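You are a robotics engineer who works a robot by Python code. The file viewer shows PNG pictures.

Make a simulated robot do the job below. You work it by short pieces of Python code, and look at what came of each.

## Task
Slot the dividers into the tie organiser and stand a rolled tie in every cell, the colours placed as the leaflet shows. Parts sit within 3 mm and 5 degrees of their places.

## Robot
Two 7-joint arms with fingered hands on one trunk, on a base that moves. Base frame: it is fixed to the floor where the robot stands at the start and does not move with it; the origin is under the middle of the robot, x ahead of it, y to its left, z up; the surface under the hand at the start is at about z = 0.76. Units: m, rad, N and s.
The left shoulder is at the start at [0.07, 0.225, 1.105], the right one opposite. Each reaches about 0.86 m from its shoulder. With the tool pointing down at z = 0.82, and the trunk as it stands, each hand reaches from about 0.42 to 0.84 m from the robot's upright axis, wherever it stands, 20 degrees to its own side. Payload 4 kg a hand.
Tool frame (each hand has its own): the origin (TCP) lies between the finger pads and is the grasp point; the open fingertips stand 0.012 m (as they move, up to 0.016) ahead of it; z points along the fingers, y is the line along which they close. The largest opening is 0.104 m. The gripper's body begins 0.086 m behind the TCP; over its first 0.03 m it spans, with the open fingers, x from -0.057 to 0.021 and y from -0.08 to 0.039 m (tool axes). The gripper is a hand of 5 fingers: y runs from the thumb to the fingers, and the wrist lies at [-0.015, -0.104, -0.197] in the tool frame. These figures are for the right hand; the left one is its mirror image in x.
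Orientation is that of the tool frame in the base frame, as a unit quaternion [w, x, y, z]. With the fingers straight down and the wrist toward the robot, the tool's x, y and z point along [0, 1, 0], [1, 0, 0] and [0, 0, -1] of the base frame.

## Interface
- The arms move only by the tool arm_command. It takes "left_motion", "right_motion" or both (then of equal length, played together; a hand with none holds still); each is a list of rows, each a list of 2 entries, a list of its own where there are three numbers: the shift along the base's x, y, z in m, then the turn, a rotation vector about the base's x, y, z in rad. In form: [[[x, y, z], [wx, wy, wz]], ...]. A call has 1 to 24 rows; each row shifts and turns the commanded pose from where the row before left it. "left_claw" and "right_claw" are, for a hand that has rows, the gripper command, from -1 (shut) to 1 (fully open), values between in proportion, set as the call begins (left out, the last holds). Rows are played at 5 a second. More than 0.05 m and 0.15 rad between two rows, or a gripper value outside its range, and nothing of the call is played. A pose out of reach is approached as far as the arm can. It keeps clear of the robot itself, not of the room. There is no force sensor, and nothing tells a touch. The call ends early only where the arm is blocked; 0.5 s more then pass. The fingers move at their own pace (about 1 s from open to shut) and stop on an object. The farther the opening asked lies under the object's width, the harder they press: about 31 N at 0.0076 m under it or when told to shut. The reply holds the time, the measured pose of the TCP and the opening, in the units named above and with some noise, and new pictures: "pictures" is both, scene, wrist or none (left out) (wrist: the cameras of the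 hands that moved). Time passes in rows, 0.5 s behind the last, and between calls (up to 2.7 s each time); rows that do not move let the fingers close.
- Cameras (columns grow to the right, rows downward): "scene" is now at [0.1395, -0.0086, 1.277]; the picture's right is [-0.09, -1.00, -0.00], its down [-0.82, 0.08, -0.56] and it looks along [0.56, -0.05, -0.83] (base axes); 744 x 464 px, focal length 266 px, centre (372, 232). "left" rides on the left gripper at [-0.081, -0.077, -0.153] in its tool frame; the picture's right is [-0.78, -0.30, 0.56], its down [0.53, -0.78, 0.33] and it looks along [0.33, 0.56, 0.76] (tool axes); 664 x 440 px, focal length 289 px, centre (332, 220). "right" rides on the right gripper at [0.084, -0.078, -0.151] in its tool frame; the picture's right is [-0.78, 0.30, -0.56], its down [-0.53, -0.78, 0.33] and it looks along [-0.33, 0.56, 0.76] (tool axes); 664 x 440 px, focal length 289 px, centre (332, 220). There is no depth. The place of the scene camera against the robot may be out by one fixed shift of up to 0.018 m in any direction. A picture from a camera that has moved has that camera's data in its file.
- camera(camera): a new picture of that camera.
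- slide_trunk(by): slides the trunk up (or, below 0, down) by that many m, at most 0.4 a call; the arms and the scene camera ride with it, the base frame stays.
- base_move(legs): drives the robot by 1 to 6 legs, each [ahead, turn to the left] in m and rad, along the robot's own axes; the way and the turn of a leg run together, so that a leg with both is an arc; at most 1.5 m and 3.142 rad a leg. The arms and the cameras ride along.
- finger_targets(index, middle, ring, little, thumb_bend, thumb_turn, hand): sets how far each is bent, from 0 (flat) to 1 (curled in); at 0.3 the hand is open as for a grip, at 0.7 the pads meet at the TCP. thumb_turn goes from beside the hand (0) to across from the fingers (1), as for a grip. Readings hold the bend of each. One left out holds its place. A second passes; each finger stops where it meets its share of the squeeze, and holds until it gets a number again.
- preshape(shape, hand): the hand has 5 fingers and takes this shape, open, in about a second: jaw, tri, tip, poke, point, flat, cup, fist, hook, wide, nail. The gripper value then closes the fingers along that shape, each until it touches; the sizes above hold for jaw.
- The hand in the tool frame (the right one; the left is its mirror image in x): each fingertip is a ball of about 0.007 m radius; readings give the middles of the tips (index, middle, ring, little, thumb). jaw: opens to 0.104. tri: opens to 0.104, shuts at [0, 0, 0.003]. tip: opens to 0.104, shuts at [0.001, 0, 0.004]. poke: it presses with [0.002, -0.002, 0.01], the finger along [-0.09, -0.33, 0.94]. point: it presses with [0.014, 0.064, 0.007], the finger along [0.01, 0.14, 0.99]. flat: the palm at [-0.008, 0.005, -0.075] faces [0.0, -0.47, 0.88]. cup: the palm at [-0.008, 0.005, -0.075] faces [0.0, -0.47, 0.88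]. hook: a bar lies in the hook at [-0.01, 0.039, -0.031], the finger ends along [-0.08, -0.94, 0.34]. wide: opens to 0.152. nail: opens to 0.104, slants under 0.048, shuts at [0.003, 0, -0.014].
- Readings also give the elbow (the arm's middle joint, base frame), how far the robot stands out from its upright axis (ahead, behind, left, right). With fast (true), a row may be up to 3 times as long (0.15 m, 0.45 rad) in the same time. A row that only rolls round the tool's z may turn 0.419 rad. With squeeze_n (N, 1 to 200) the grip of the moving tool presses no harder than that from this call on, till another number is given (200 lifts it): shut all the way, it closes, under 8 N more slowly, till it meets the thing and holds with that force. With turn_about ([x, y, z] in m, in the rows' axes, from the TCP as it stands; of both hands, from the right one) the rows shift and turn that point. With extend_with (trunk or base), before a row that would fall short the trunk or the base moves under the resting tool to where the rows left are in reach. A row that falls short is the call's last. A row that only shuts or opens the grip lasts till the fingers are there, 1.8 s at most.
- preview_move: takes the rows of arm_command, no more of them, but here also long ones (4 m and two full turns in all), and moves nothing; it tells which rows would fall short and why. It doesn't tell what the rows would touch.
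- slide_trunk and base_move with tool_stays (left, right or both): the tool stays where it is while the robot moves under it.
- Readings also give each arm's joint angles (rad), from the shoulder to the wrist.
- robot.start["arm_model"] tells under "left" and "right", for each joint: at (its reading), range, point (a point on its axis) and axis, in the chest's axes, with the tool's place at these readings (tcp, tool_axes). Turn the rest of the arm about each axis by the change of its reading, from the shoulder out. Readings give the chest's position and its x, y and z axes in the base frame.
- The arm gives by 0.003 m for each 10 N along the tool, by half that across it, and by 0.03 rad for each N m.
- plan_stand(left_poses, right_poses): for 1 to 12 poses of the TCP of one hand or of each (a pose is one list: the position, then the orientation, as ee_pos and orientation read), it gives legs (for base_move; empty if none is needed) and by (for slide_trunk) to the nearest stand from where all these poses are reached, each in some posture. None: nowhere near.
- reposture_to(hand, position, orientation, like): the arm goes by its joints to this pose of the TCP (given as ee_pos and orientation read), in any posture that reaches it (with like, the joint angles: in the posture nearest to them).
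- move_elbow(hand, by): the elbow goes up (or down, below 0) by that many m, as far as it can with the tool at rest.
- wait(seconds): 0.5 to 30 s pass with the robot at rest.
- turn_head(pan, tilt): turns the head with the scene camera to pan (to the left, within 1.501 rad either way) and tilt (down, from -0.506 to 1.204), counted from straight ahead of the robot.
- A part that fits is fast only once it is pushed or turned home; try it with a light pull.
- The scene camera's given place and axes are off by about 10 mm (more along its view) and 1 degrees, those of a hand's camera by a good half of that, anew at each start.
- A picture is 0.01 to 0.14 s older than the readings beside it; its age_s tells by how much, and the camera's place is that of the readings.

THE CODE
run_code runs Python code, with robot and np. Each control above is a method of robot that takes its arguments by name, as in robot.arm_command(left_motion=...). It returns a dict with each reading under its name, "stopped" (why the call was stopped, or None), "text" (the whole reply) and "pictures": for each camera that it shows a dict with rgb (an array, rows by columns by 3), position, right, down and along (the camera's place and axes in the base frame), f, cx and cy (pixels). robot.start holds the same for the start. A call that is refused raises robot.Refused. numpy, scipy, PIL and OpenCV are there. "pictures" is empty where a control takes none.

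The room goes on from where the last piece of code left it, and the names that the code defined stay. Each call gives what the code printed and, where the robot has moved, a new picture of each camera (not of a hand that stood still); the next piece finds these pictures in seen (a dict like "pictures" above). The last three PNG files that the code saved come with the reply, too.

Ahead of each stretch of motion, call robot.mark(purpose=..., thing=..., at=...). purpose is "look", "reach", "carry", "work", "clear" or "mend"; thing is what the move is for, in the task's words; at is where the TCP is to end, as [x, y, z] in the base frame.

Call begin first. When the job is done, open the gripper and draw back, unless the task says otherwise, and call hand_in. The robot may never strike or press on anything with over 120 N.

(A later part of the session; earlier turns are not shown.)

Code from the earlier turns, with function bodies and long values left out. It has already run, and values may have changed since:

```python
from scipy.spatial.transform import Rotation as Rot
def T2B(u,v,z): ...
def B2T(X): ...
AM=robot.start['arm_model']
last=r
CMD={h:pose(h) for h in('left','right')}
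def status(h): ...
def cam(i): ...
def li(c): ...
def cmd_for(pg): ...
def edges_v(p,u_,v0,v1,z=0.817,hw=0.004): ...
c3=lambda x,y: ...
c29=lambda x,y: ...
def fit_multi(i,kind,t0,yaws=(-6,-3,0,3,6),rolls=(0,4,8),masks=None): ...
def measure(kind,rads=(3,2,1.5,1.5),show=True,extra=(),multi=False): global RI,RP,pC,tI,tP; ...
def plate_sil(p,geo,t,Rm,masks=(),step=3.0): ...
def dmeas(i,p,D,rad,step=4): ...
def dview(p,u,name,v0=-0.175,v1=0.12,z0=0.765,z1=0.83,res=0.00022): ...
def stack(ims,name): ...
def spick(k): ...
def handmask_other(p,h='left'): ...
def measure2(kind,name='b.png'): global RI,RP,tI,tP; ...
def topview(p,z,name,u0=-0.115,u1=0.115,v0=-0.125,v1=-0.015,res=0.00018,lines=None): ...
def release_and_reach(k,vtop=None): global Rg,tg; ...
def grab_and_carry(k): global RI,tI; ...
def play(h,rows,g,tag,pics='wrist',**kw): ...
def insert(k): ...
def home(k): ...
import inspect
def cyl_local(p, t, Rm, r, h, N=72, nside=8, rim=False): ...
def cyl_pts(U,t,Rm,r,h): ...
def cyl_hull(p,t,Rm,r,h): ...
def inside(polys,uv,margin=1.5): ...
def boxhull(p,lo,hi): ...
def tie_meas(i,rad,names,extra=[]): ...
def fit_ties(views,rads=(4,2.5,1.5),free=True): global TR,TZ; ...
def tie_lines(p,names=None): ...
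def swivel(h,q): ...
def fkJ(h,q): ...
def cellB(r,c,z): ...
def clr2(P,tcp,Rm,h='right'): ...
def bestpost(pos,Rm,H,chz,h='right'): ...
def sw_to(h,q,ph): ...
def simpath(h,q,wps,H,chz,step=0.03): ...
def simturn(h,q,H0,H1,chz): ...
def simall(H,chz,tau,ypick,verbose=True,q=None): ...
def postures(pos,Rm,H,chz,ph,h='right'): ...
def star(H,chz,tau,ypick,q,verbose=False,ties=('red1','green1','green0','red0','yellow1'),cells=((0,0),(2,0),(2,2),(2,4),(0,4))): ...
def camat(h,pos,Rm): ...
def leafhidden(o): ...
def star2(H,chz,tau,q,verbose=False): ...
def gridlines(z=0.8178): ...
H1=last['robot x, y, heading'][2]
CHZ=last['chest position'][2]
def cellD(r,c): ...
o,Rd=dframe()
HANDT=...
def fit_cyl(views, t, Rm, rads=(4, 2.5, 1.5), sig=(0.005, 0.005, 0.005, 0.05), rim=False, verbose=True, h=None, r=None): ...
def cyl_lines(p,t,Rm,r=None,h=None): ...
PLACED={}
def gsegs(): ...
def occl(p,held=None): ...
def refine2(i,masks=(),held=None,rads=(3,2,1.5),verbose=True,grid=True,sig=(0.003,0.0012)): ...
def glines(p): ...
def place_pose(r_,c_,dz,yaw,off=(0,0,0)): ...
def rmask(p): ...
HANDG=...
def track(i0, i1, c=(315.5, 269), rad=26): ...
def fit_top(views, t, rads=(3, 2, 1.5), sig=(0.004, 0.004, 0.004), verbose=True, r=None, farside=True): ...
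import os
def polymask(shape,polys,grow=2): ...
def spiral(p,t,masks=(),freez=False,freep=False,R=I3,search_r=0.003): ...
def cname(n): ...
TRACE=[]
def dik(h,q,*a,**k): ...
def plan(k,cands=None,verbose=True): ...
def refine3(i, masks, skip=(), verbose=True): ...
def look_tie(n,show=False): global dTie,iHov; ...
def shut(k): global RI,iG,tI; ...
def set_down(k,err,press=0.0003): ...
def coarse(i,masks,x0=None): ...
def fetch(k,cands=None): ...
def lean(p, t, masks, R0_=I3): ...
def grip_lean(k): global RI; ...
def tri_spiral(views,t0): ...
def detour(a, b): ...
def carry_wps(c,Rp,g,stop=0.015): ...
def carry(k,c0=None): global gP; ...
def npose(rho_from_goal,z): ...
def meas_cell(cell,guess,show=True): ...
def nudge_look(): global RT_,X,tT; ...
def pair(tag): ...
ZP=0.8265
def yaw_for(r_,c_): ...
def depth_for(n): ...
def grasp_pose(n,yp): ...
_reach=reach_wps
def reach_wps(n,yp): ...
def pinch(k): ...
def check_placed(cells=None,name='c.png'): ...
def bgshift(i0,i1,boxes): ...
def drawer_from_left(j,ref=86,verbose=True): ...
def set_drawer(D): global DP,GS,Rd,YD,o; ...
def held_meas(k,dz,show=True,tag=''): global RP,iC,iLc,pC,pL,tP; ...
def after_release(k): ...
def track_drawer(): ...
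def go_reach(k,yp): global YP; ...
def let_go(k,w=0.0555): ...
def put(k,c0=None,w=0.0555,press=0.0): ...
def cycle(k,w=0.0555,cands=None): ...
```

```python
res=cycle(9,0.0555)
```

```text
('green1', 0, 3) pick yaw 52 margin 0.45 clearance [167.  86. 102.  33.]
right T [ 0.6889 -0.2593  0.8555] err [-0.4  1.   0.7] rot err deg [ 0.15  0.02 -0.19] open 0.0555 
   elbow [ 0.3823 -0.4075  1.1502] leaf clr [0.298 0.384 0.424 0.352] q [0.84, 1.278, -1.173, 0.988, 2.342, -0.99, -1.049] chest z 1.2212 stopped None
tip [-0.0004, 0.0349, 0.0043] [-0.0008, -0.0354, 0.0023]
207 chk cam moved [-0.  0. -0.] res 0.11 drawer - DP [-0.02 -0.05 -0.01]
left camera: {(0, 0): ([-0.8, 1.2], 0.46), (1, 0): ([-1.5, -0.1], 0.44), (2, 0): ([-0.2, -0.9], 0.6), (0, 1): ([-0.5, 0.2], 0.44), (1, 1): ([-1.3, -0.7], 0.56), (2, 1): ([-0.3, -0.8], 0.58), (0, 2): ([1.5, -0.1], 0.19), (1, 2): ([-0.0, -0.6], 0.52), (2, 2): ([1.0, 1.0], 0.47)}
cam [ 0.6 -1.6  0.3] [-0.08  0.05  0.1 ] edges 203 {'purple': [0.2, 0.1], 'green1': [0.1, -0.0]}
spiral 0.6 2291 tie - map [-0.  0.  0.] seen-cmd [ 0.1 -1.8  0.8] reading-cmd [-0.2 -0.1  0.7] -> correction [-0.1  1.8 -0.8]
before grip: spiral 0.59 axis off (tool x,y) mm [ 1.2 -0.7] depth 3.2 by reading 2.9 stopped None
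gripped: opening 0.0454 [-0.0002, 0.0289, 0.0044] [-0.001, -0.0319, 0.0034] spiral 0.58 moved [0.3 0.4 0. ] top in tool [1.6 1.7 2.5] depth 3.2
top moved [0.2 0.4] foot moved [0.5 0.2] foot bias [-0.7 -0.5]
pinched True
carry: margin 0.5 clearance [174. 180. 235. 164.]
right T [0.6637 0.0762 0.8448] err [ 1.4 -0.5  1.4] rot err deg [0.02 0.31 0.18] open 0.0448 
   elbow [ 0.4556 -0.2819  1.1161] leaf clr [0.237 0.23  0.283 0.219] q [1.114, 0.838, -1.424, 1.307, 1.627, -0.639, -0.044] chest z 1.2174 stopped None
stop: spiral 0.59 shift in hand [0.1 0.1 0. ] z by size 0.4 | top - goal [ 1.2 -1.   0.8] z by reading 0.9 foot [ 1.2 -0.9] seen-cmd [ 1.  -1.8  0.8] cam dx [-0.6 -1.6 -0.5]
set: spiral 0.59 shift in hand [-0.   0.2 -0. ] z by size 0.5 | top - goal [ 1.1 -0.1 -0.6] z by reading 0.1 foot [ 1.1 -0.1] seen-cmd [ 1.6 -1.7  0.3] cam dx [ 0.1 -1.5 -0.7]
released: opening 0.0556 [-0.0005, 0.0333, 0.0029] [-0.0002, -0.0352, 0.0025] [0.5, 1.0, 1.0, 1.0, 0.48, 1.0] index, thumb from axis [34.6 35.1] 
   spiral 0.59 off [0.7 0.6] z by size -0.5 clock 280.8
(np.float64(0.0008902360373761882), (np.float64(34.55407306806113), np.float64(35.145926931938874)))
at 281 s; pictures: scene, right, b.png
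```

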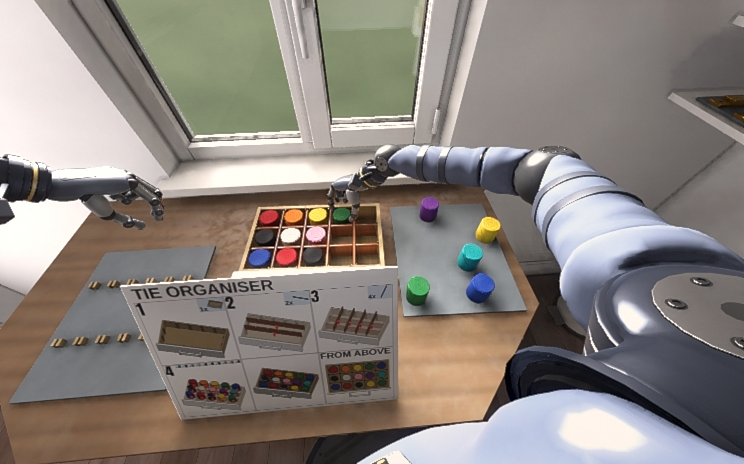

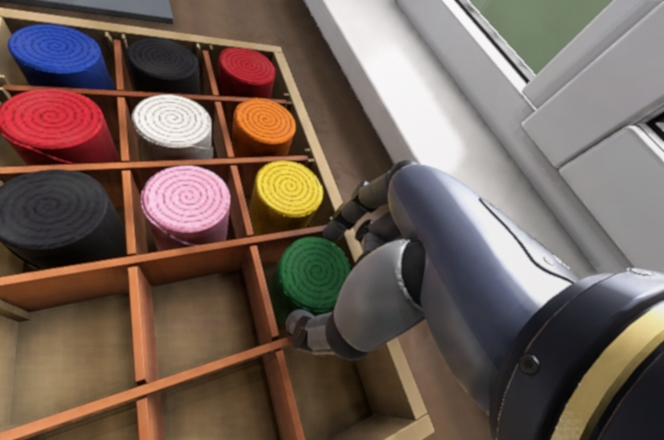

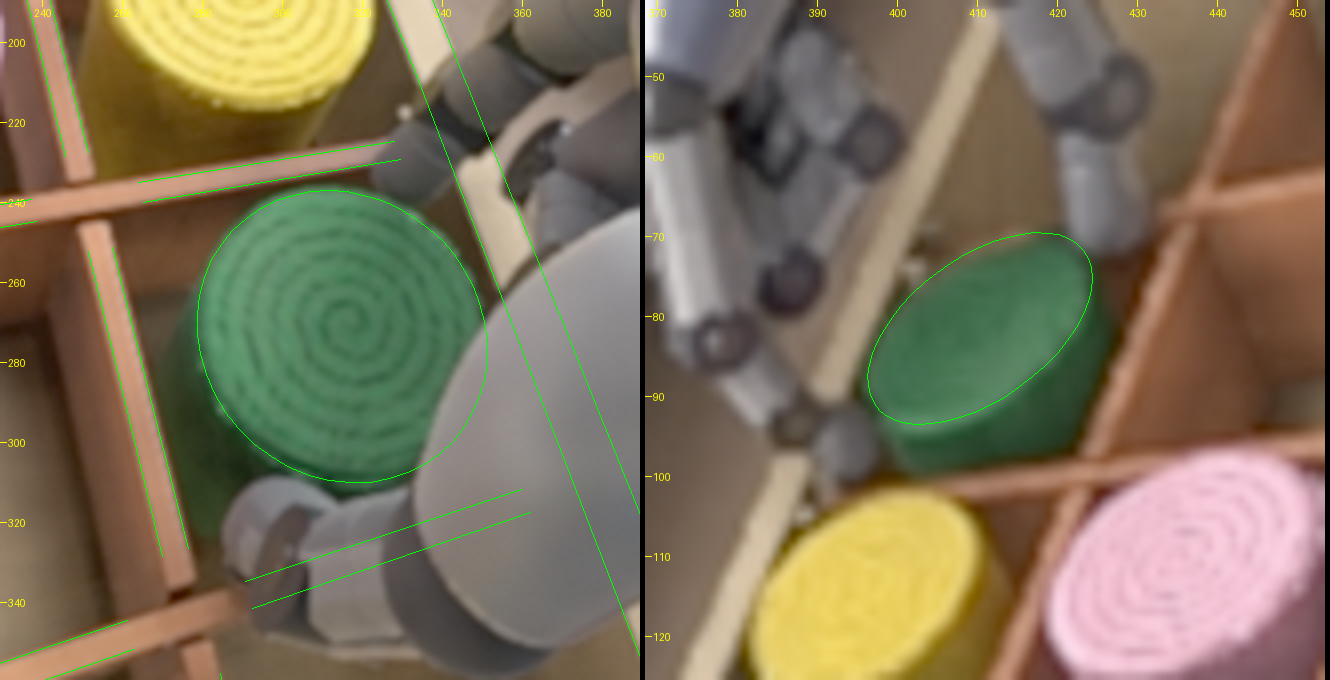

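```python
RM={}
def check_right(i,tag=''):
    p=cam(i); out={}
    for cell in PLACED:
        g_=cellB(*cell,ZP)
        if np.linalg.norm(g_-p['position'])>0.33: continue
        t,s,_,kk=spiral(p,g_,[HANDT,HANDG],search_r=0.006)
        if s>0.42 and kk>900: out[cell]=(Rd.T@(t-g_)*1000)[:2].round(1).tolist(); RM.setdefault(cell,[]).append((i,out[cell]))
    print('right camera:',out)
check_right(li('right'))
res=cycle(10,0.056)
if res: check_right(li('right'))
```

```text
right camera: {(0, 0): [-1.1, 1.9], (1, 0): [-1.9, 0.3], (2, 0): [-0.6, -0.6], (0, 1): [-0.8, 0.8], (1, 1): [-1.7, -0.2], (2, 1): [-0.6, -0.4], (0, 2): [0.8, 0.7], (1, 2): [-0.4, -0.1], (2, 2): [0.5, 1.6], (0, 3): [0.7, 0.6]}
('purple', 1, 3) pick yaw 45 margin 0.63 clearance [177. 137. 152.  91.]
right T [ 0.6896 -0.1836  0.854 ] err [-0.2  0.4  0.3] rot err deg [-0.13 -0.03  0.2 ] open 0.0559 
   elbow [ 0.3903 -0.4028  1.1545] leaf clr [0.296 0.359 0.379 0.293] q [0.946, 1.279, -1.309, 1.237, 2.187, -0.733, -0.689] chest z 1.2167 stopped None
tip [0.0002, 0.0355, 0.0035] [0.0002, -0.0358, 0.0023]
221 chk cam moved [-0.1 -0.4  0.3] res 0.07 drawer - DP [-0.    0.02 -0.  ]
left camera: {(0, 0): ([-0.8, 1.4], 0.47), (1, 0): ([-1.5, -0.3], 0.42), (2, 0): ([-0.2, -0.9], 0.59), (0, 1): ([-0.5, 0.1], 0.47), (1, 1): ([-1.3, -0.8], 0.57), (2, 1): ([-0.3, -0.9], 0.58), (0, 2): ([1.7, -0.2], 0.19), (1, 2): ([0.0, -0.9], 0.51), (2, 2): ([0.9, 0.9], 0.47), (0, 3): ([0.7, -0.2], 0.18)}
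cam [ 0.8 -0.7  0.1] [-0.06  0.04 -0.08] edges 255 {'purple': [0.1, -0.0]}
spiral 0.61 2300 tie - map [-0.1  0.   0. ] seen-cmd [ 1.1 -1.   0.5] reading-cmd [0.3 0.  0.5] -> correction [-1.2  1.  -0.5]
before grip: spiral 0.58 axis off (tool x,y) mm [ 0.9 -0.1] depth 4.6 by reading 4.8 stopped None
gripped: opening 0.0454 [-0.0007, 0.0286, 0.0046] [-0.0008, -0.032, 0.0035] spiral 0.58 moved [-0.9  0.   0. ] top in tool [2.1 1.2 0.8] depth 5.0
top moved [-0.8 -0. ] foot moved [-0.7 -0. ] foot bias [-0.9  0. ]
pinched True
carry: margin 0.69 clearance [193. 137. 152.  92.]
right T [0.595  0.0788 0.8412] err [ 0.7  0.8 -0.5] rot err deg [-0.1   0.05  0.07] open 0.045 
   elbow [ 0.4432 -0.3162  1.1149] leaf clr [0.254 0.182 0.197 0.147] q [1.051, 0.946, -1.447, 1.667, 1.098, -0.607, 0.614] chest z 1.2171 stopped None
stop: spiral 0.58 shift in hand [-0.5 -0.4 -0.2] z by size 0.7 | top - goal [ 1.5 -0.4 -0.4] z by reading 0.1 foot [ 1.4 -0.4] seen-cmd [ 1.2 -0.4 -0.4] cam dx [ 1.  -0.5 -0.4]
set: spiral 0.58 shift in hand [-0.3  0.3 -0.1] z by size 0.6 | top - goal [ 1.3 -0.6  0.2] z by reading 0.8 foot [ 1.1 -0.5] seen-cmd [ 1.7 -1.5  0. ] cam dx [-0.1 -1.6 -0.6]
released: opening 0.0539 [0.0004, 0.0329, 0.0043] [-0.0002, -0.0354, 0.0028] [0.49, 1.0, 1.0, 1.0, 0.49, 1.0] index, thumb from axis [34.4 35.1] 
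   spiral 0.59 off [ 1.4 -0.5] z by size 1.0 clock 291.1
(np.float64(0.001443598302681218), (np.float64(34.441879313491505), np.float64(35.058120686508495)))
right camera: {(0, 0): [-1.0, 1.8], (1, 0): [-1.8, 0.4], (2, 0): [-0.6, -0.1], (0, 1): [-0.6, 0.8], (1, 1): [-1.4, -0.0], (2, 1): [-0.5, -0.1], (0, 2): [1.2, 0.8], (1, 2): [0.0, -0.1], (2, 2): [0.7, 1.8], (1, 3): [1.4, -0.5]}
at 291 s; pictures: scene, right, b.png
```

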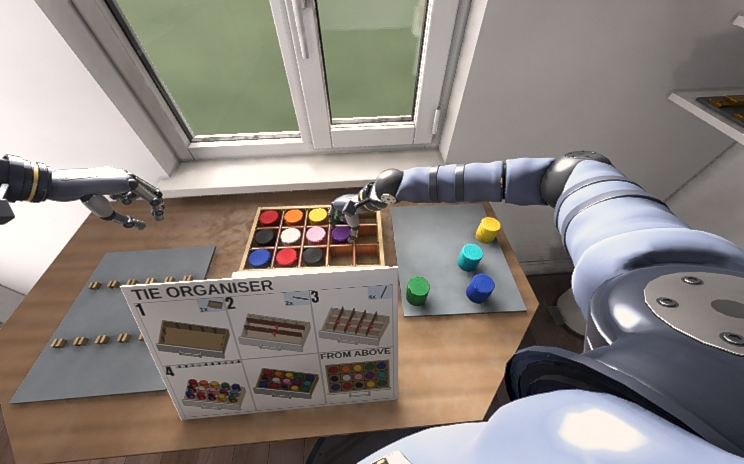

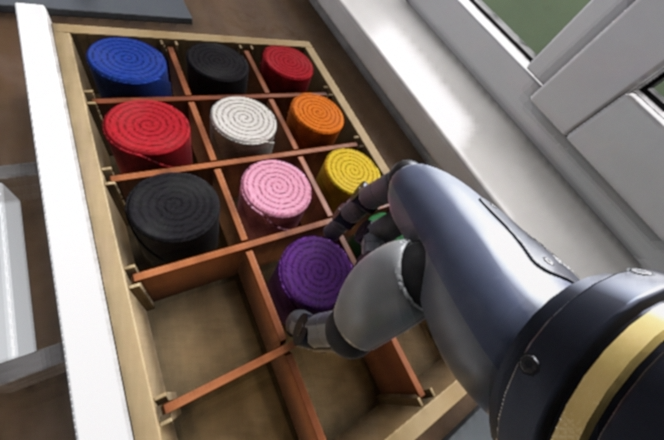

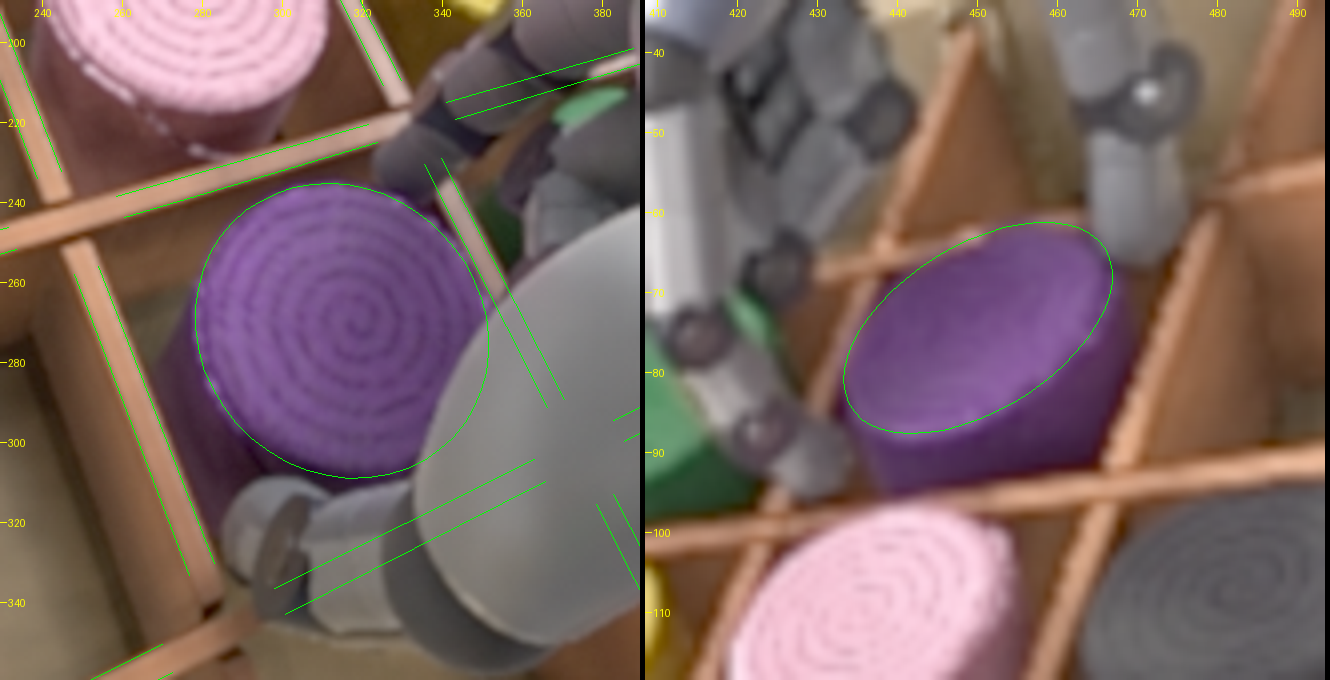

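```python
BIAS=T2B(-0.0006,0.0020,0)
res=cycle(11,0.0555)
```

```text
('yellow1', 2, 3) pick yaw 64.5 margin 0.2 clearance [195.  96. 101.  29.]
right T [ 0.6027 -0.3345  0.8541] err [ 1.8  1.1 -0.7] rot err deg [ 0.1  -0.2   0.08] open 0.0564 
   elbow [ 0.3411 -0.4438  1.1885] leaf clr [0.308 0.431 0.414 0.386] q [0.761, 1.492, -1.319, 1.107, 2.595, -1.094, -1.424] chest z 1.2177 stopped None
tip [-0.0001, 0.0361, 0.004] [-0.0002, -0.0357, 0.0035]
235 chk cam moved [-0.1  0.   0. ] res 0.15 drawer - DP [-0.01 -0.02 -0.01]
left camera: {(0, 0): ([-0.7, 1.2], 0.46), (1, 0): ([-1.5, -0.1], 0.44), (2, 0): ([-0.2, -0.9], 0.6), (0, 1): ([-0.5, 0.2], 0.44), (1, 1): ([-1.3, -0.7], 0.56), (2, 1): ([-0.2, -0.9], 0.59), (0, 2): ([1.6, -0.1], 0.19), (1, 2): ([-0.0, -0.7], 0.52), (2, 2): ([1.0, 0.9], 0.47), (0, 3): ([0.6, 0.0], 0.21), (1, 3): ([1.2, -1.1], 0.17)}
cam [ 1.2 -1.8 -0.8] [ 0.05  0.02 -0.01] edges 146 {'blue0': [0.1, 0.0], 'teal': [0.0, 0.1], 'yellow1': [-0.1, 0.2]}
spiral 0.62 2384 tie - map [0.1 0.1 0. ] seen-cmd [ 3.1 -0.8 -1.7] reading-cmd [ 2.   0.8 -0.9] -> correction [-3.   1.   1.7]
before grip: spiral 0.6 axis off (tool x,y) mm [0.  1.4] depth 3.2 by reading 3.2 stopped None
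gripped: opening 0.0457 [-0.0004, 0.029, 0.0045] [-0.0003, -0.0313, 0.0029] spiral 0.58 moved [-1.  -1.7  0. ] top in tool [0.6 1.2 2.4] depth 3.0
top moved [-1.  -1.7] foot moved [-1.  -1.8] foot bias [-0.1 -0.3]
pinched True
carry: margin 0.27 clearance [198.  93.  99.  28.]
right T [0.525  0.0803 0.8444] err [-0.1 -0.8  0.7] rot err deg [0.07 0.15 0.28] open 0.0449 
   elbow [ 0.4272 -0.3369  1.1055] leaf clr [0.261 0.14  0.144 0.081] q [0.941, 0.997, -1.372, 1.869, 1.019, -0.654, 0.607] chest z 1.2176 stopped None
stop: spiral 0.6 shift in hand [0.1 0.  0. ] z by size -0.6 | top - goal [-1.5  0.7  1.4] z by reading 0.9 foot [-1.9  0.5] seen-cmd [-0.7 -1.3  1.4] cam dx [-0.3  1.   0.8]
   both cameras: top - goal [-1.3  0.8  1. ] 0.39
set: spiral 0.6 shift in hand [0.2 0.1 0.1] z by size -0.6 | top - goal [1.4 1.1 0.6] z by reading 0.6 foot [1. 1.] seen-cmd [ 0.9 -0.7  1.8] cam dx [-0.2  1.1  0.4]
released: opening 0.0529 [0.0005, 0.0328, 0.0035] [0.0018, -0.0349, 0.0024] [0.5, 1.0, 1.0, 1.0, 0.49, 0.99] index, thumb from axis [34.3 34.6] 
   spiral 0.6 off [1.7 1.2] z by size -0.5 clock 302.4
(np.float64(0.0020865947265234033), (np.float64(34.254934912734804), np.float64(34.645065087265195)))
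at 302 s; pictures: scene, right, b.png
```

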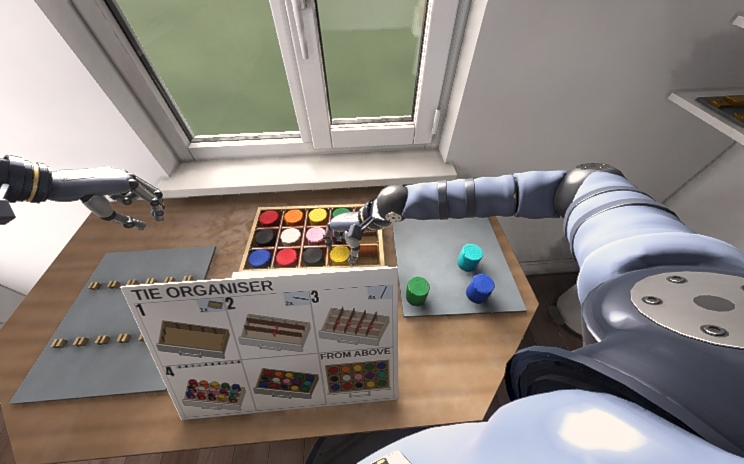

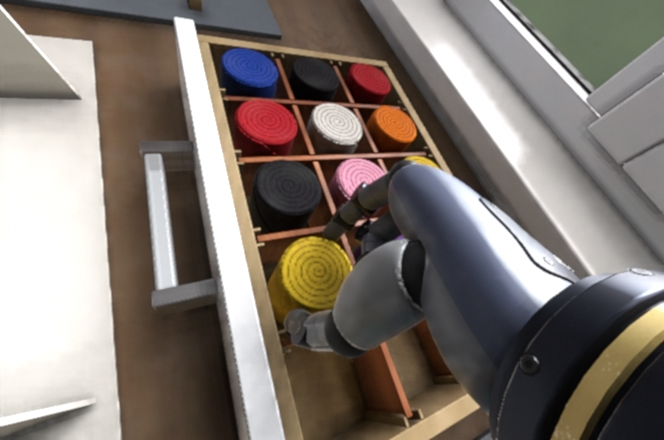

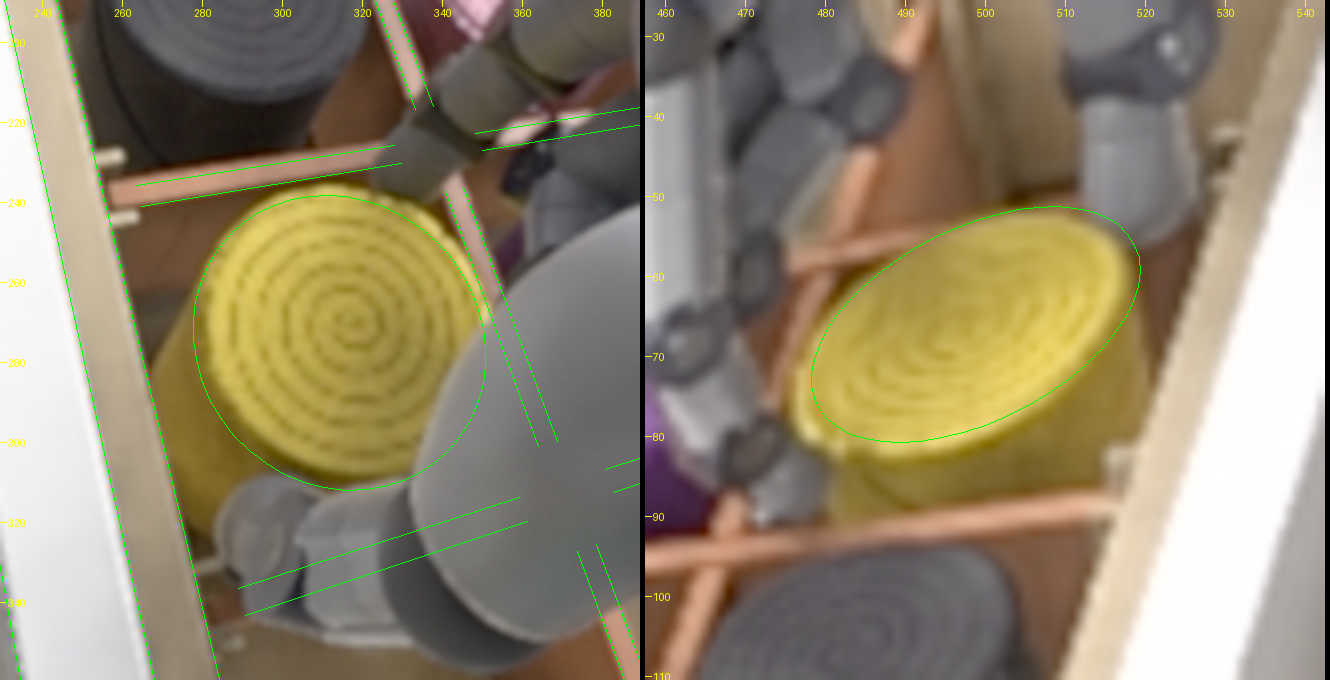

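```python
import inspect
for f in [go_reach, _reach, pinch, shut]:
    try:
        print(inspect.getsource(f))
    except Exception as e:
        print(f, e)
status('right')
print(last['right_fingertips'], last['right_bend'])
p=check_placed(name='c.png')
```

```text
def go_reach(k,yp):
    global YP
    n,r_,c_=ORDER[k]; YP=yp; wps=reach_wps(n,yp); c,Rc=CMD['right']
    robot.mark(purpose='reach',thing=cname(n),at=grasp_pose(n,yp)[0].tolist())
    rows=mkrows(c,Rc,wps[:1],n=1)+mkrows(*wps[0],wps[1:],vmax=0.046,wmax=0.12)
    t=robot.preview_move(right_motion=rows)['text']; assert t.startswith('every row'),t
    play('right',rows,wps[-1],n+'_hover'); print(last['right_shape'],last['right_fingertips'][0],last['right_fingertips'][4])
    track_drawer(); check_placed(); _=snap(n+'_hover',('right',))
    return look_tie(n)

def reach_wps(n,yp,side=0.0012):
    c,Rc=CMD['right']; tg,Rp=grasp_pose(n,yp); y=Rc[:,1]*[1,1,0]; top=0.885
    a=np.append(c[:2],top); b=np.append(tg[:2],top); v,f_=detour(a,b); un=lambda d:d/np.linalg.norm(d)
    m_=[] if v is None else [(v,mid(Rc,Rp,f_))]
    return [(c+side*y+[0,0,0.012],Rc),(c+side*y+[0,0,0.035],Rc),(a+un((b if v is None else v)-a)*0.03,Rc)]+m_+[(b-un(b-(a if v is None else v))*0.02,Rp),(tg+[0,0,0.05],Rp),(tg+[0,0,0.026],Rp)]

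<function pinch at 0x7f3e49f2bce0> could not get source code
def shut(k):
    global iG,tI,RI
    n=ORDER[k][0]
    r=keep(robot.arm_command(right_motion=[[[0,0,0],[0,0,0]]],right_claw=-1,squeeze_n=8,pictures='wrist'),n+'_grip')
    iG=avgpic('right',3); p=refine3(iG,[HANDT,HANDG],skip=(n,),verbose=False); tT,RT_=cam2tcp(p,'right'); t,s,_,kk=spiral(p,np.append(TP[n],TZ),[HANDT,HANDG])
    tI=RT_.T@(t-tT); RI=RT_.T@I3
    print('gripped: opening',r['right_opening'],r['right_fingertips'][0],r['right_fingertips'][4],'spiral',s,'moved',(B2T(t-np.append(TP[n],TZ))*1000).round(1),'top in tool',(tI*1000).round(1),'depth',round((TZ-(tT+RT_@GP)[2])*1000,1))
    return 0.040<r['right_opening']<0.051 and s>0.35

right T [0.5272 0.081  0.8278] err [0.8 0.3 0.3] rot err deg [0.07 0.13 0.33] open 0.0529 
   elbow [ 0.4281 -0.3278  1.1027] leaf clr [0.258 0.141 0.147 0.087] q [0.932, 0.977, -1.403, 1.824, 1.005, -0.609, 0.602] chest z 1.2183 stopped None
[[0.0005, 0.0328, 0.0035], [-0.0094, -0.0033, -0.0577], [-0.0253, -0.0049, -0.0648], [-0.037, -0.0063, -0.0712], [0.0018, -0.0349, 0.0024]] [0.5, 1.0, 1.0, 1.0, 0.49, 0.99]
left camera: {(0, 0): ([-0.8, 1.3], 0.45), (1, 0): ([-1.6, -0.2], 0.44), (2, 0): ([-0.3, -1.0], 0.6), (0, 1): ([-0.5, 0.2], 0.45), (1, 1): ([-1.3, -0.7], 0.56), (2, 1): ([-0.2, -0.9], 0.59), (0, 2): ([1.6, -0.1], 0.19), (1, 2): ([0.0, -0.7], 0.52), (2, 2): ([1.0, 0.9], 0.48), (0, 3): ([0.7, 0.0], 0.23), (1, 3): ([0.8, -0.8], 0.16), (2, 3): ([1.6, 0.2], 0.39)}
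at 302 s; pictures: c.png
```

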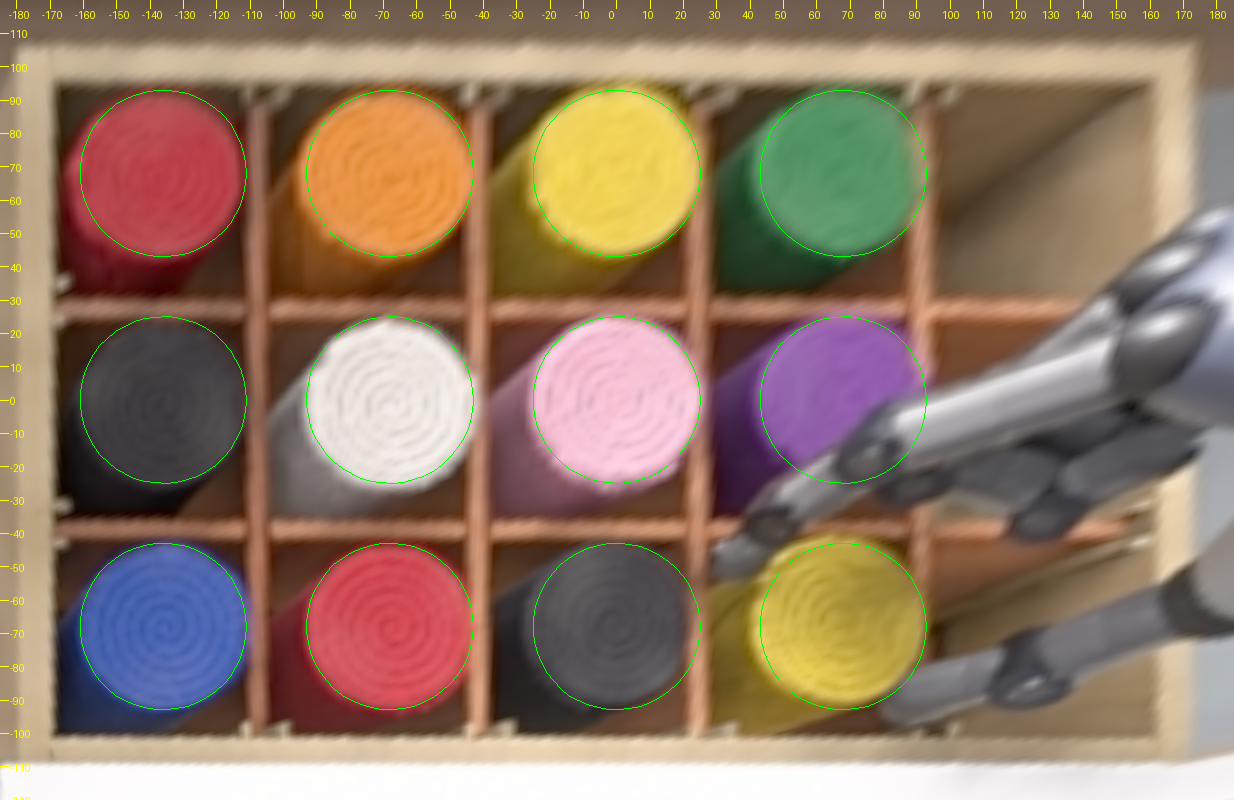

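```python
q0=np.array(last['right_joint angles']); n='blue0'
print(np.array(AM['right']['range']).round(2).tolist())
for yp in (45,20,0,-20):
  tg,Rp=grasp_pose(n,yp); TRACE.clear()
  q1,w1,m1,_,cd1,E1=simpath('right',q0,reach_wps(n,yp)+[(tg,Rp)],H1,CHZ,0.04)
  print('pick',yp,'mg',round(m1,2),(w1*1000).round(),q1.round(2),'cam',round(cd1,3),B2T(E1))
  for yc in (45,-45):
    g=place_pose(0,4,0,yc); TRACE.clear()
    q2,w2,m2,q4,cd2,E2=simpath('right',q1,carry_wps(tg,Rp,g,0),H1,CHZ,0.04)
    T=np.array(TRACE); dq=np.abs(np.diff(T,axis=0))
    print('    place',yc,'mg',round(m2,2),(w2*1000).round(),q2.round(2),'q4min',round(q4,2),'cam',round(cd2,3),'elbow',B2T(E2),'dq',dq.max().round(2))
```

```text
[[-1.15, 2.97], [-0.4, 2.57], [-2.57, 2.57], [0.03, 2.51], [-2.86, 2.86], [-2.01, 2.01], [-3.0, 3.0]]
pick 45 mg 0.34 [201.  96. 100.  30.] [ 1.27  1.94 -2.13  2.02  2.42 -0.31 -1.1 ] cam 0.112 [ 0.2147 -0.4953  1.2392]
    place 45 mg 0.35 [196. 195. 168. 121.] [ 0.8   0.95 -1.05  1.42  1.41 -0.69  0.05] q4min 1.42 cam 0.112 elbow [ 0.418  -0.3306  1.0823] dq 0.24
    place -45 mg -1 [229.  45.  45.  71.] [-1.15  2.29  0.9   2.42  2.86  1.84 -0.12] q4min 2.09 cam 0.112 elbow [ 0.4624 -0.2847  1.3006] dq 0.67
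pick 20 mg 0.19 [201.  96. 100.  30.] [ 1.29  2.01 -2.23  2.18  0.13 -0.12  1.43] cam 0.112 [ 0.1895 -0.4981  1.2417]
    place 45 mg -1 [224. 194. 158. 105.] [-1.15  2.57  0.17  1.45  1.31  0.33  1.13] q4min 1.45 cam 0.112 elbow [ 0.4777 -0.2089  1.3139] dq 0.46
    place -45 mg 0.11 [153.  82.  81.  80.] [ 1.08  0.72 -1.5   1.6   0.51 -1.56  2.35] q4min 1.6 cam 0.112 elbow [ 0.4606 -0.2472  1.096 ] dq 0.2
pick 0 mg 0.07 [201.  96.  95.  30.] [ 0.96  1.9  -2.09  2.3  -0.48 -0.55  2.36] cam 0.112 [ 0.2349 -0.4891  1.2628]
    place 45 mg 0.04 [182. 176. 147.  94.] [ 0.59  0.84 -0.68  1.42  1.25 -0.87 -0.01] q4min 1.42 cam 0.112 elbow [ 0.3962 -0.3177  1.0365] dq 0.37
    place -45 mg 0.02 [142.  75.  75.  78.] [ 0.89  0.69 -1.22  1.6   0.37 -1.63  2.21] q4min 1.6 cam 0.112 elbow [ 0.4398 -0.2497  1.0556] dq 0.2
pick -20 mg -1 [201.  96.  84.  28.] [ 0.57  1.77 -1.78  2.4  -0.34 -0.97  2.61] cam 0.112 [ 0.2854 -0.4744  1.2559]
    place 45 mg -1 [194. 164. 148.  92.] [ 0.76  0.94 -1.    1.42  1.39 -0.72  0.04] q4min 1.42 cam 0.112 elbow [ 0.415  -0.3296  1.0757] dq 0.24
    place -45 mg -1 [141.  73.  73.  90.] [ 0.88  0.69 -1.21  1.6   0.36 -1.63  2.2 ] q4min 1.6 cam 0.112 elbow [ 0.4386 -0.2496  1.0535] dq 0.17
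at 302 s; pictures: none, as the robot has not moved
```

```python
rg=np.array(AM['right']['range'])
def marg(T):
    m=np.minimum(T-rg[:,0],rg[:,1]-T); j=np.unravel_index(m.argmin(),m.shape); return round(m.min(),2),'j',j[1]+1,'at',round(j[0]/len(T),2)
for yp in (30,25,15,10,5,0,-5):
  tg,Rp=grasp_pose(n,yp); TRACE.clear(); w_=reach_wps(n,yp)+[(tg,Rp)]
  q1,w1,m1,_,cd1,E1=simpath('right',q0,w_,H1,CHZ,0.04); T=np.array(TRACE)
  print('pick',yp,marg(T),(w1*1000).round(),q1.round(2),'dq',np.abs(np.diff(T,axis=0)).max().round(2),'min|q6|',np.abs(T[:,5]).min().round(2))
  g=place_pose(0,4,0,-45); TRACE.clear(); w2_=carry_wps(tg,Rp,g,0)
  q2,w2,m2,q4,cd2,E2=simpath('right',q1,w2_,H1,CHZ,0.04); T=np.array(TRACE)
  print('    place',marg(T),(w2*1000).round(),q2.round(2),'dq',np.abs(np.diff(T,axis=0)).max().round(2),'min|q6|',np.abs(T[:,5]).min().round(2))
  c,Rc=CMD['right']; rows=[]
  for p_,R_ in w_+w2_:
      rows.append([(p_-c).tolist(),Rot.from_matrix(R_@Rc.T).as_rotvec().tolist()]); c,Rc=p_,R_
  print('    ',len(rows),robot.preview_move(right_motion=rows)['text'][:300])
```

```text
pick 30 (np.float64(0.25), 'j', np.int64(4), 'at', np.float64(0.67)) [201.  96. 100.  30.] [ 0.99  1.93 -2.    2.12  0.99  0.06  0.54] dq 0.2 min|q6| 0.02
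    place (np.float64(0.15), 'j', np.int64(4), 'at', np.float64(0.3)) [166.  84.  84.  81.] [ 1.35  0.7  -1.9   1.6   0.7  -1.43  2.53] dq 0.38 min|q6| 0.09
     13 every row is in reach
right fingertips at the last pose, as now bent (base frame): [[0.643, -0.23, 0.825], [0.605, -0.208, 0.882], [0.588, -0.213, 0.885], [0.576, -0.218, 0.888], [0.614, -0.169, 0.825]]
pick 25 (np.float64(0.22), 'j', np.int64(4), 'at', np.float64(0.67)) [201.  96. 100.  30.] [ 1.23  1.99 -2.18  2.15  0.45 -0.05  1.07] dq 0.19 min|q6| 0.01
    place (np.float64(0.13), 'j', np.int64(4), 'at', np.float64(0.32)) [160.  83.  83.  80.] [ 1.2   0.72 -1.68  1.6   0.6  -1.51  2.44] dq 0.2 min|q6| 0.0
     13 every row is in reach
right fingertips at the last pose, as now bent (base frame): [[0.643, -0.23, 0.825], [0.605, -0.208, 0.882], [0.588, -0.213, 0.885], [0.576, -0.218, 0.888], [0.614, -0.169, 0.825]]
pick 15 (np.float64(0.16), 'j', np.int64(4), 'at', np.float64(0.73)) [201.  96.  99.  30.] [ 1.29  2.01 -2.25  2.21 -0.12 -0.21  1.73] dq 0.2 min|q6| 0.18
    place (np.float64(0.09), 'j', np.int64(4), 'at', np.float64(0.24)) [148.  81.  80.  79.] [ 0.98  0.71 -1.36  1.6   0.44 -1.6   2.28] dq 0.2 min|q6| 0.16
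     13 every row is in reach
right fingertips at the last pose, as now bent (base frame): [[0.643, -0.23, 0.825], [0.605, -0.208, 0.882], [0.588, -0.213, 0.885], [0.576, -0.218, 0.888], [0.614, -0.169, 0.825]]
pick 10 (np.float64(0.13), 'j', np.int64(4), 'at', np.float64(0.73)) [201.  96.  98.  30.] [ 1.23  1.99 -2.23  2.25 -0.31 -0.31  2.  ] dq 0.21 min|q6| 0.27
    place (np.float64(0.07), 'j', np.int64(4), 'at', np.float64(0.25)) [144.  79.  79.  80.] [ 0.92  0.7  -1.27  1.6   0.4  -1.62  2.24] dq 0.2 min|q6| 0.25
     13 every row is in reach
right fingertips at the last pose, as now bent (base frame): [[0.643, -0.23, 0.825], [0.605, -0.208, 0.882], [0.588, -0.213, 0.885], [0.576, -0.218, 0.888], [0.614, -0.169, 0.825]]
pick 5 (np.float64(0.1), 'j', np.int64(4), 'at', np.float64(0.73)) [201.  96.  97.  30.] [ 1.1   1.95 -2.17  2.28 -0.44 -0.43  2.22] dq 0.23 min|q6| 0.37
    place (np.float64(0.05), 'j', np.int64(4), 'at', np.float64(0.2)) [142.  77.  76.  78.] [ 0.89  0.69 -1.23  1.6   0.37 -1.63  2.21] dq 0.21 min|q6| 0.35
     13 every row is in reach
right fingertips at the last pose, as now bent (base frame): [[0.643, -0.23, 0.825], [0.605, -0.208, 0.882], [0.588, -0.213, 0.885], [0.576, -0.218, 0.888], [0.614, -0.169, 0.825]]
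pick 0 (np.float64(0.07), 'j', np.int64(4), 'at', np.float64(0.75)) [201.  96.  95.  30.] [ 0.96  1.9  -2.09  2.3  -0.48 -0.55  2.36] dq 0.2 min|q6| 0.48
    place (np.float64(0.02), 'j', np.int64(4), 'at', np.float64(0.2)) [142.  75.  75.  78.] [ 0.89  0.69 -1.22  1.6   0.37 -1.63  2.21] dq 0.2 min|q6| 0.46
     13 every row is in reach
right fingertips at the last pose, as now bent (base frame): [[0.643, -0.23, 0.825], [0.605, -0.208, 0.882], [0.588, -0.213, 0.885], [0.576, -0.218, 0.888], [0.614, -0.169, 0.825]]
pick -5 (np.float64(0.04), 'j', np.int64(4), 'at', np.float64(0.76)) [201.  96.  93.  30.] [ 0.82  1.86 -1.99  2.33 -0.47 -0.67  2.46] dq 0.2 min|q6| 0.59
    place (np.float64(0.0), 'j', np.int64(4), 'at', np.float64(0.21)) [141.  73.  72.  79.] [ 0.87  0.69 -1.2   1.6   0.36 -1.63  2.2 ] dq 0.21 min|q6| 0.56
     13 every row is in reach
right fingertips at the last pose, as now bent (base frame): [[0.643, -0.23, 0.825], [0.605, -0.208, 0.882], [0.588, -0.213, 0.885], [0.576, -0.218, 0.888], [0.614, -0.169, 0.825]]
at 302 s; pictures: scene
```

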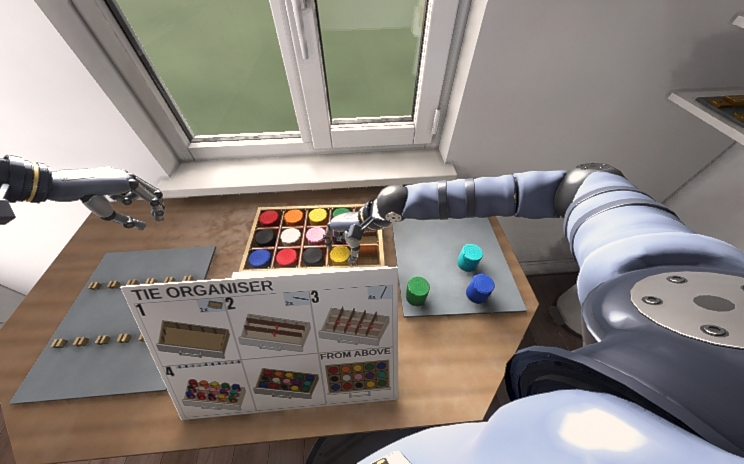

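```python
def yaw_for(r_,c_):
    if r_==2 and c_<4: return 52.5
    if (r_,c_)==(0,4): return -45
    if (r_,c_)==(1,4): return 37.5
    if r_==0 and c_ in (2,3): return 52
    return 45
BIAS=T2B(0,0.001,0)
ok=fetch(12,(17,)); print(ok)
```

```text
('blue0', 0, 4) pick yaw 17 margin 0.1 clearance [150.  82.  81.  30.]
right T [ 0.423  -0.2565  0.8557] err [-0.5  0.4  0.9] rot err deg [0.15 0.2  0.12] open 0.0562 
   elbow [ 0.1848 -0.4963  1.2647] leaf clr [0.309 0.315 0.255 0.203] q [1.15, 2.059, -2.075, 2.262, 0.145, -0.157, 1.494] chest z 1.2175 stopped None
tip [0.0001, 0.0353, 0.0036] [-0.0003, -0.036, 0.0033]
250 chk cam moved [ 0.2 -0.1 -0. ] res 0.12 drawer - DP [0.03 0.02 0.  ]
left camera: {(0, 0): ([-1.2, 1.3], 0.45), (1, 0): ([-1.9, -0.1], 0.43), (2, 0): ([-0.7, -0.9], 0.6), (0, 1): ([-0.9, 0.3], 0.44), (1, 1): ([-1.7, -0.7], 0.56), (2, 1): ([-0.7, -0.9], 0.58), (0, 2): ([1.2, 0.1], 0.2), (1, 2): ([-0.4, -0.6], 0.52), (2, 2): ([0.6, 0.9], 0.47), (0, 3): ([0.2, 0.3], 0.21), (1, 3): ([0.8, -0.9], 0.17), (2, 3): ([1.2, 0.3], 0.39)}
cam [ 0.2 -0.6 -0.1] [-0.    0.03 -0.02] edges 186 {'green0': [-0.0, 0.2], 'blue0': [0.0, 0.0]}
spiral 0.6 2231 tie - map [0. 0. 0.] seen-cmd [-0.7 -0.3  0.5] reading-cmd [-0.8  0.3  0.6] -> correction [ 0.7  0.3 -0.5]
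before grip: spiral 0.59 axis off (tool x,y) mm [ 0.6 -1.1] depth 3.7 by reading 4.6 stopped None
gripped: opening 0.0457 [0.0001, 0.0278, 0.0046] [-0.0011, -0.0319, 0.0027] spiral 0.57 moved [ 0.3 -0.2  0. ] top in tool [1.3 1.1 1.5] depth 4.0
top moved [ 0.3 -0.2] foot moved [ 0.4 -0.6] foot bias [-0.8 -0. ]
True
at 308 s; pictures: scene, right
```

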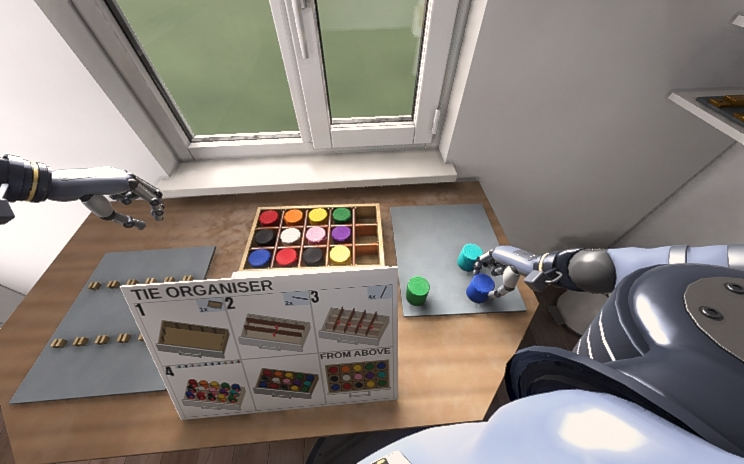

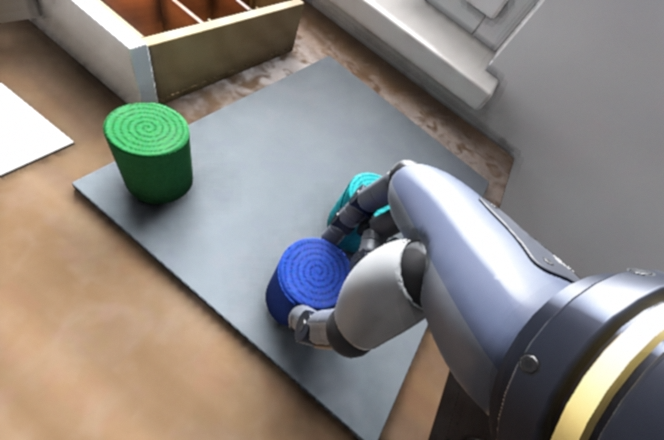

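```python
s,err=carry(12); print(s,(Rd.T@err*1000).round(1))
```

```text
carry: margin 0.1 clearance [153.  82.  80.  79.]
right T [0.6594 0.0122 0.8434] err [0.9 0.7 0.8] rot err deg [-0.11  0.22  0.43] open 0.0451 
   elbow [ 0.4637 -0.2496  1.1037] leaf clr [0.216 0.149 0.174 0.272] q [1.108, 0.737, -1.504, 1.627, 0.541, -1.583, 2.34] chest z 1.2168 stopped None
stop: spiral 0.6 shift in hand [-0.1 -0.  -0. ] z by size 0.6 | top - goal [ 0.5  2.6 -0.4] z by reading 0.5 foot [0.9 2.2] seen-cmd [ 0.6  1.6 -0.4] cam dx [-2.1  0.9 -1.1]
0.6 [0.7 2.4 0.1]
at 312 s; pictures: scene, right, a.png
```

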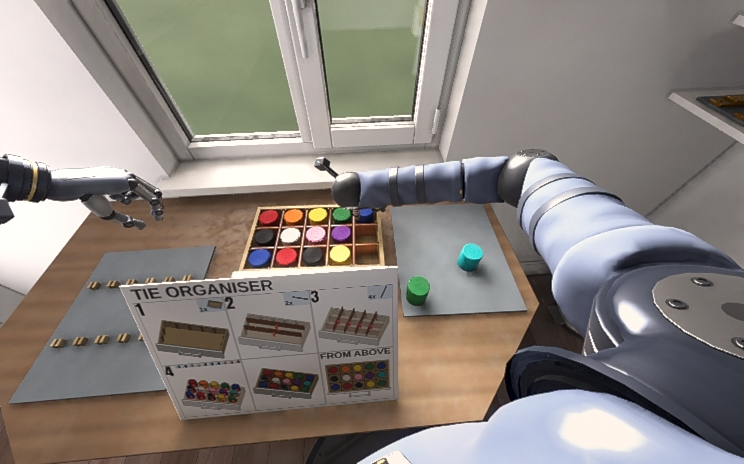

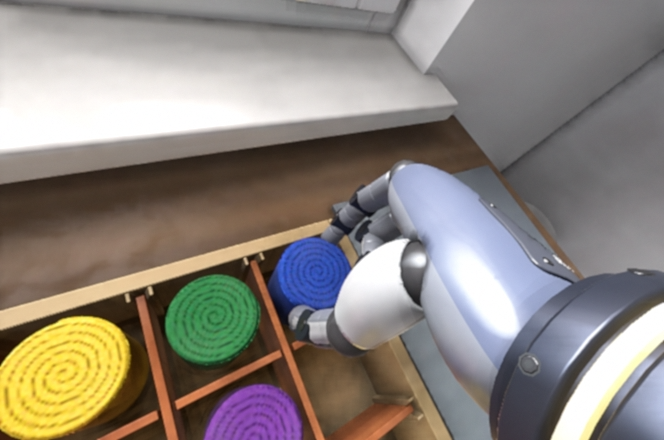

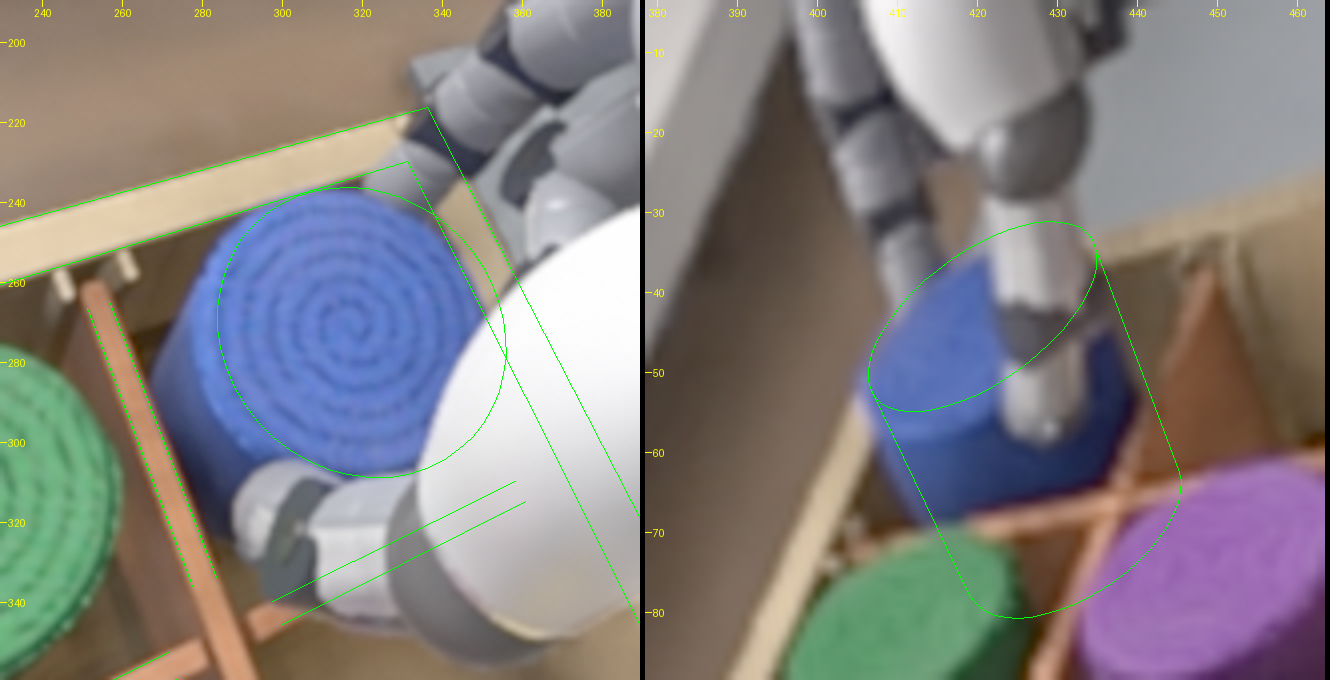

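```python
s,e2=set_down(12,Rd@np.array([0.0009,0.0019,0.0001]),press=0.0)
print(s,(Rd.T@e2*1000).round(1))
if s>0.35 and np.linalg.norm(e2[:2])<0.0018 and e2[2]<0.002:
    print(let_go(12,0.0555))
    if os.path.exists('a.png'): os.remove('a.png')
```

```text
set: spiral 0.6 shift in hand [-0.   0.1 -0. ] z by size 0.5 | top - goal [-1.2  0.   0.8] z by reading 1.0 foot [-0.9 -0.3] seen-cmd [-0.3  1.   0.9] cam dx [-1.   1.7 -0.4]
0.6 [-1.1 -0.1  0.9]
released: opening 0.0543 [0.0, 0.0336, 0.0034] [0.0002, -0.0364, 0.0029] [0.49, 0.98, 1.0, 1.0, 0.49, 1.0] index, thumb from axis [34.9 36.3] 
   spiral 0.61 off [-0.8 -0.3] z by size 0.6 clock 314.2
(np.float64(0.0008612712869172202), (np.float64(34.942436951800595), np.float64(36.2575630481994)))
at 314 s; pictures: scene, right, b.png
```

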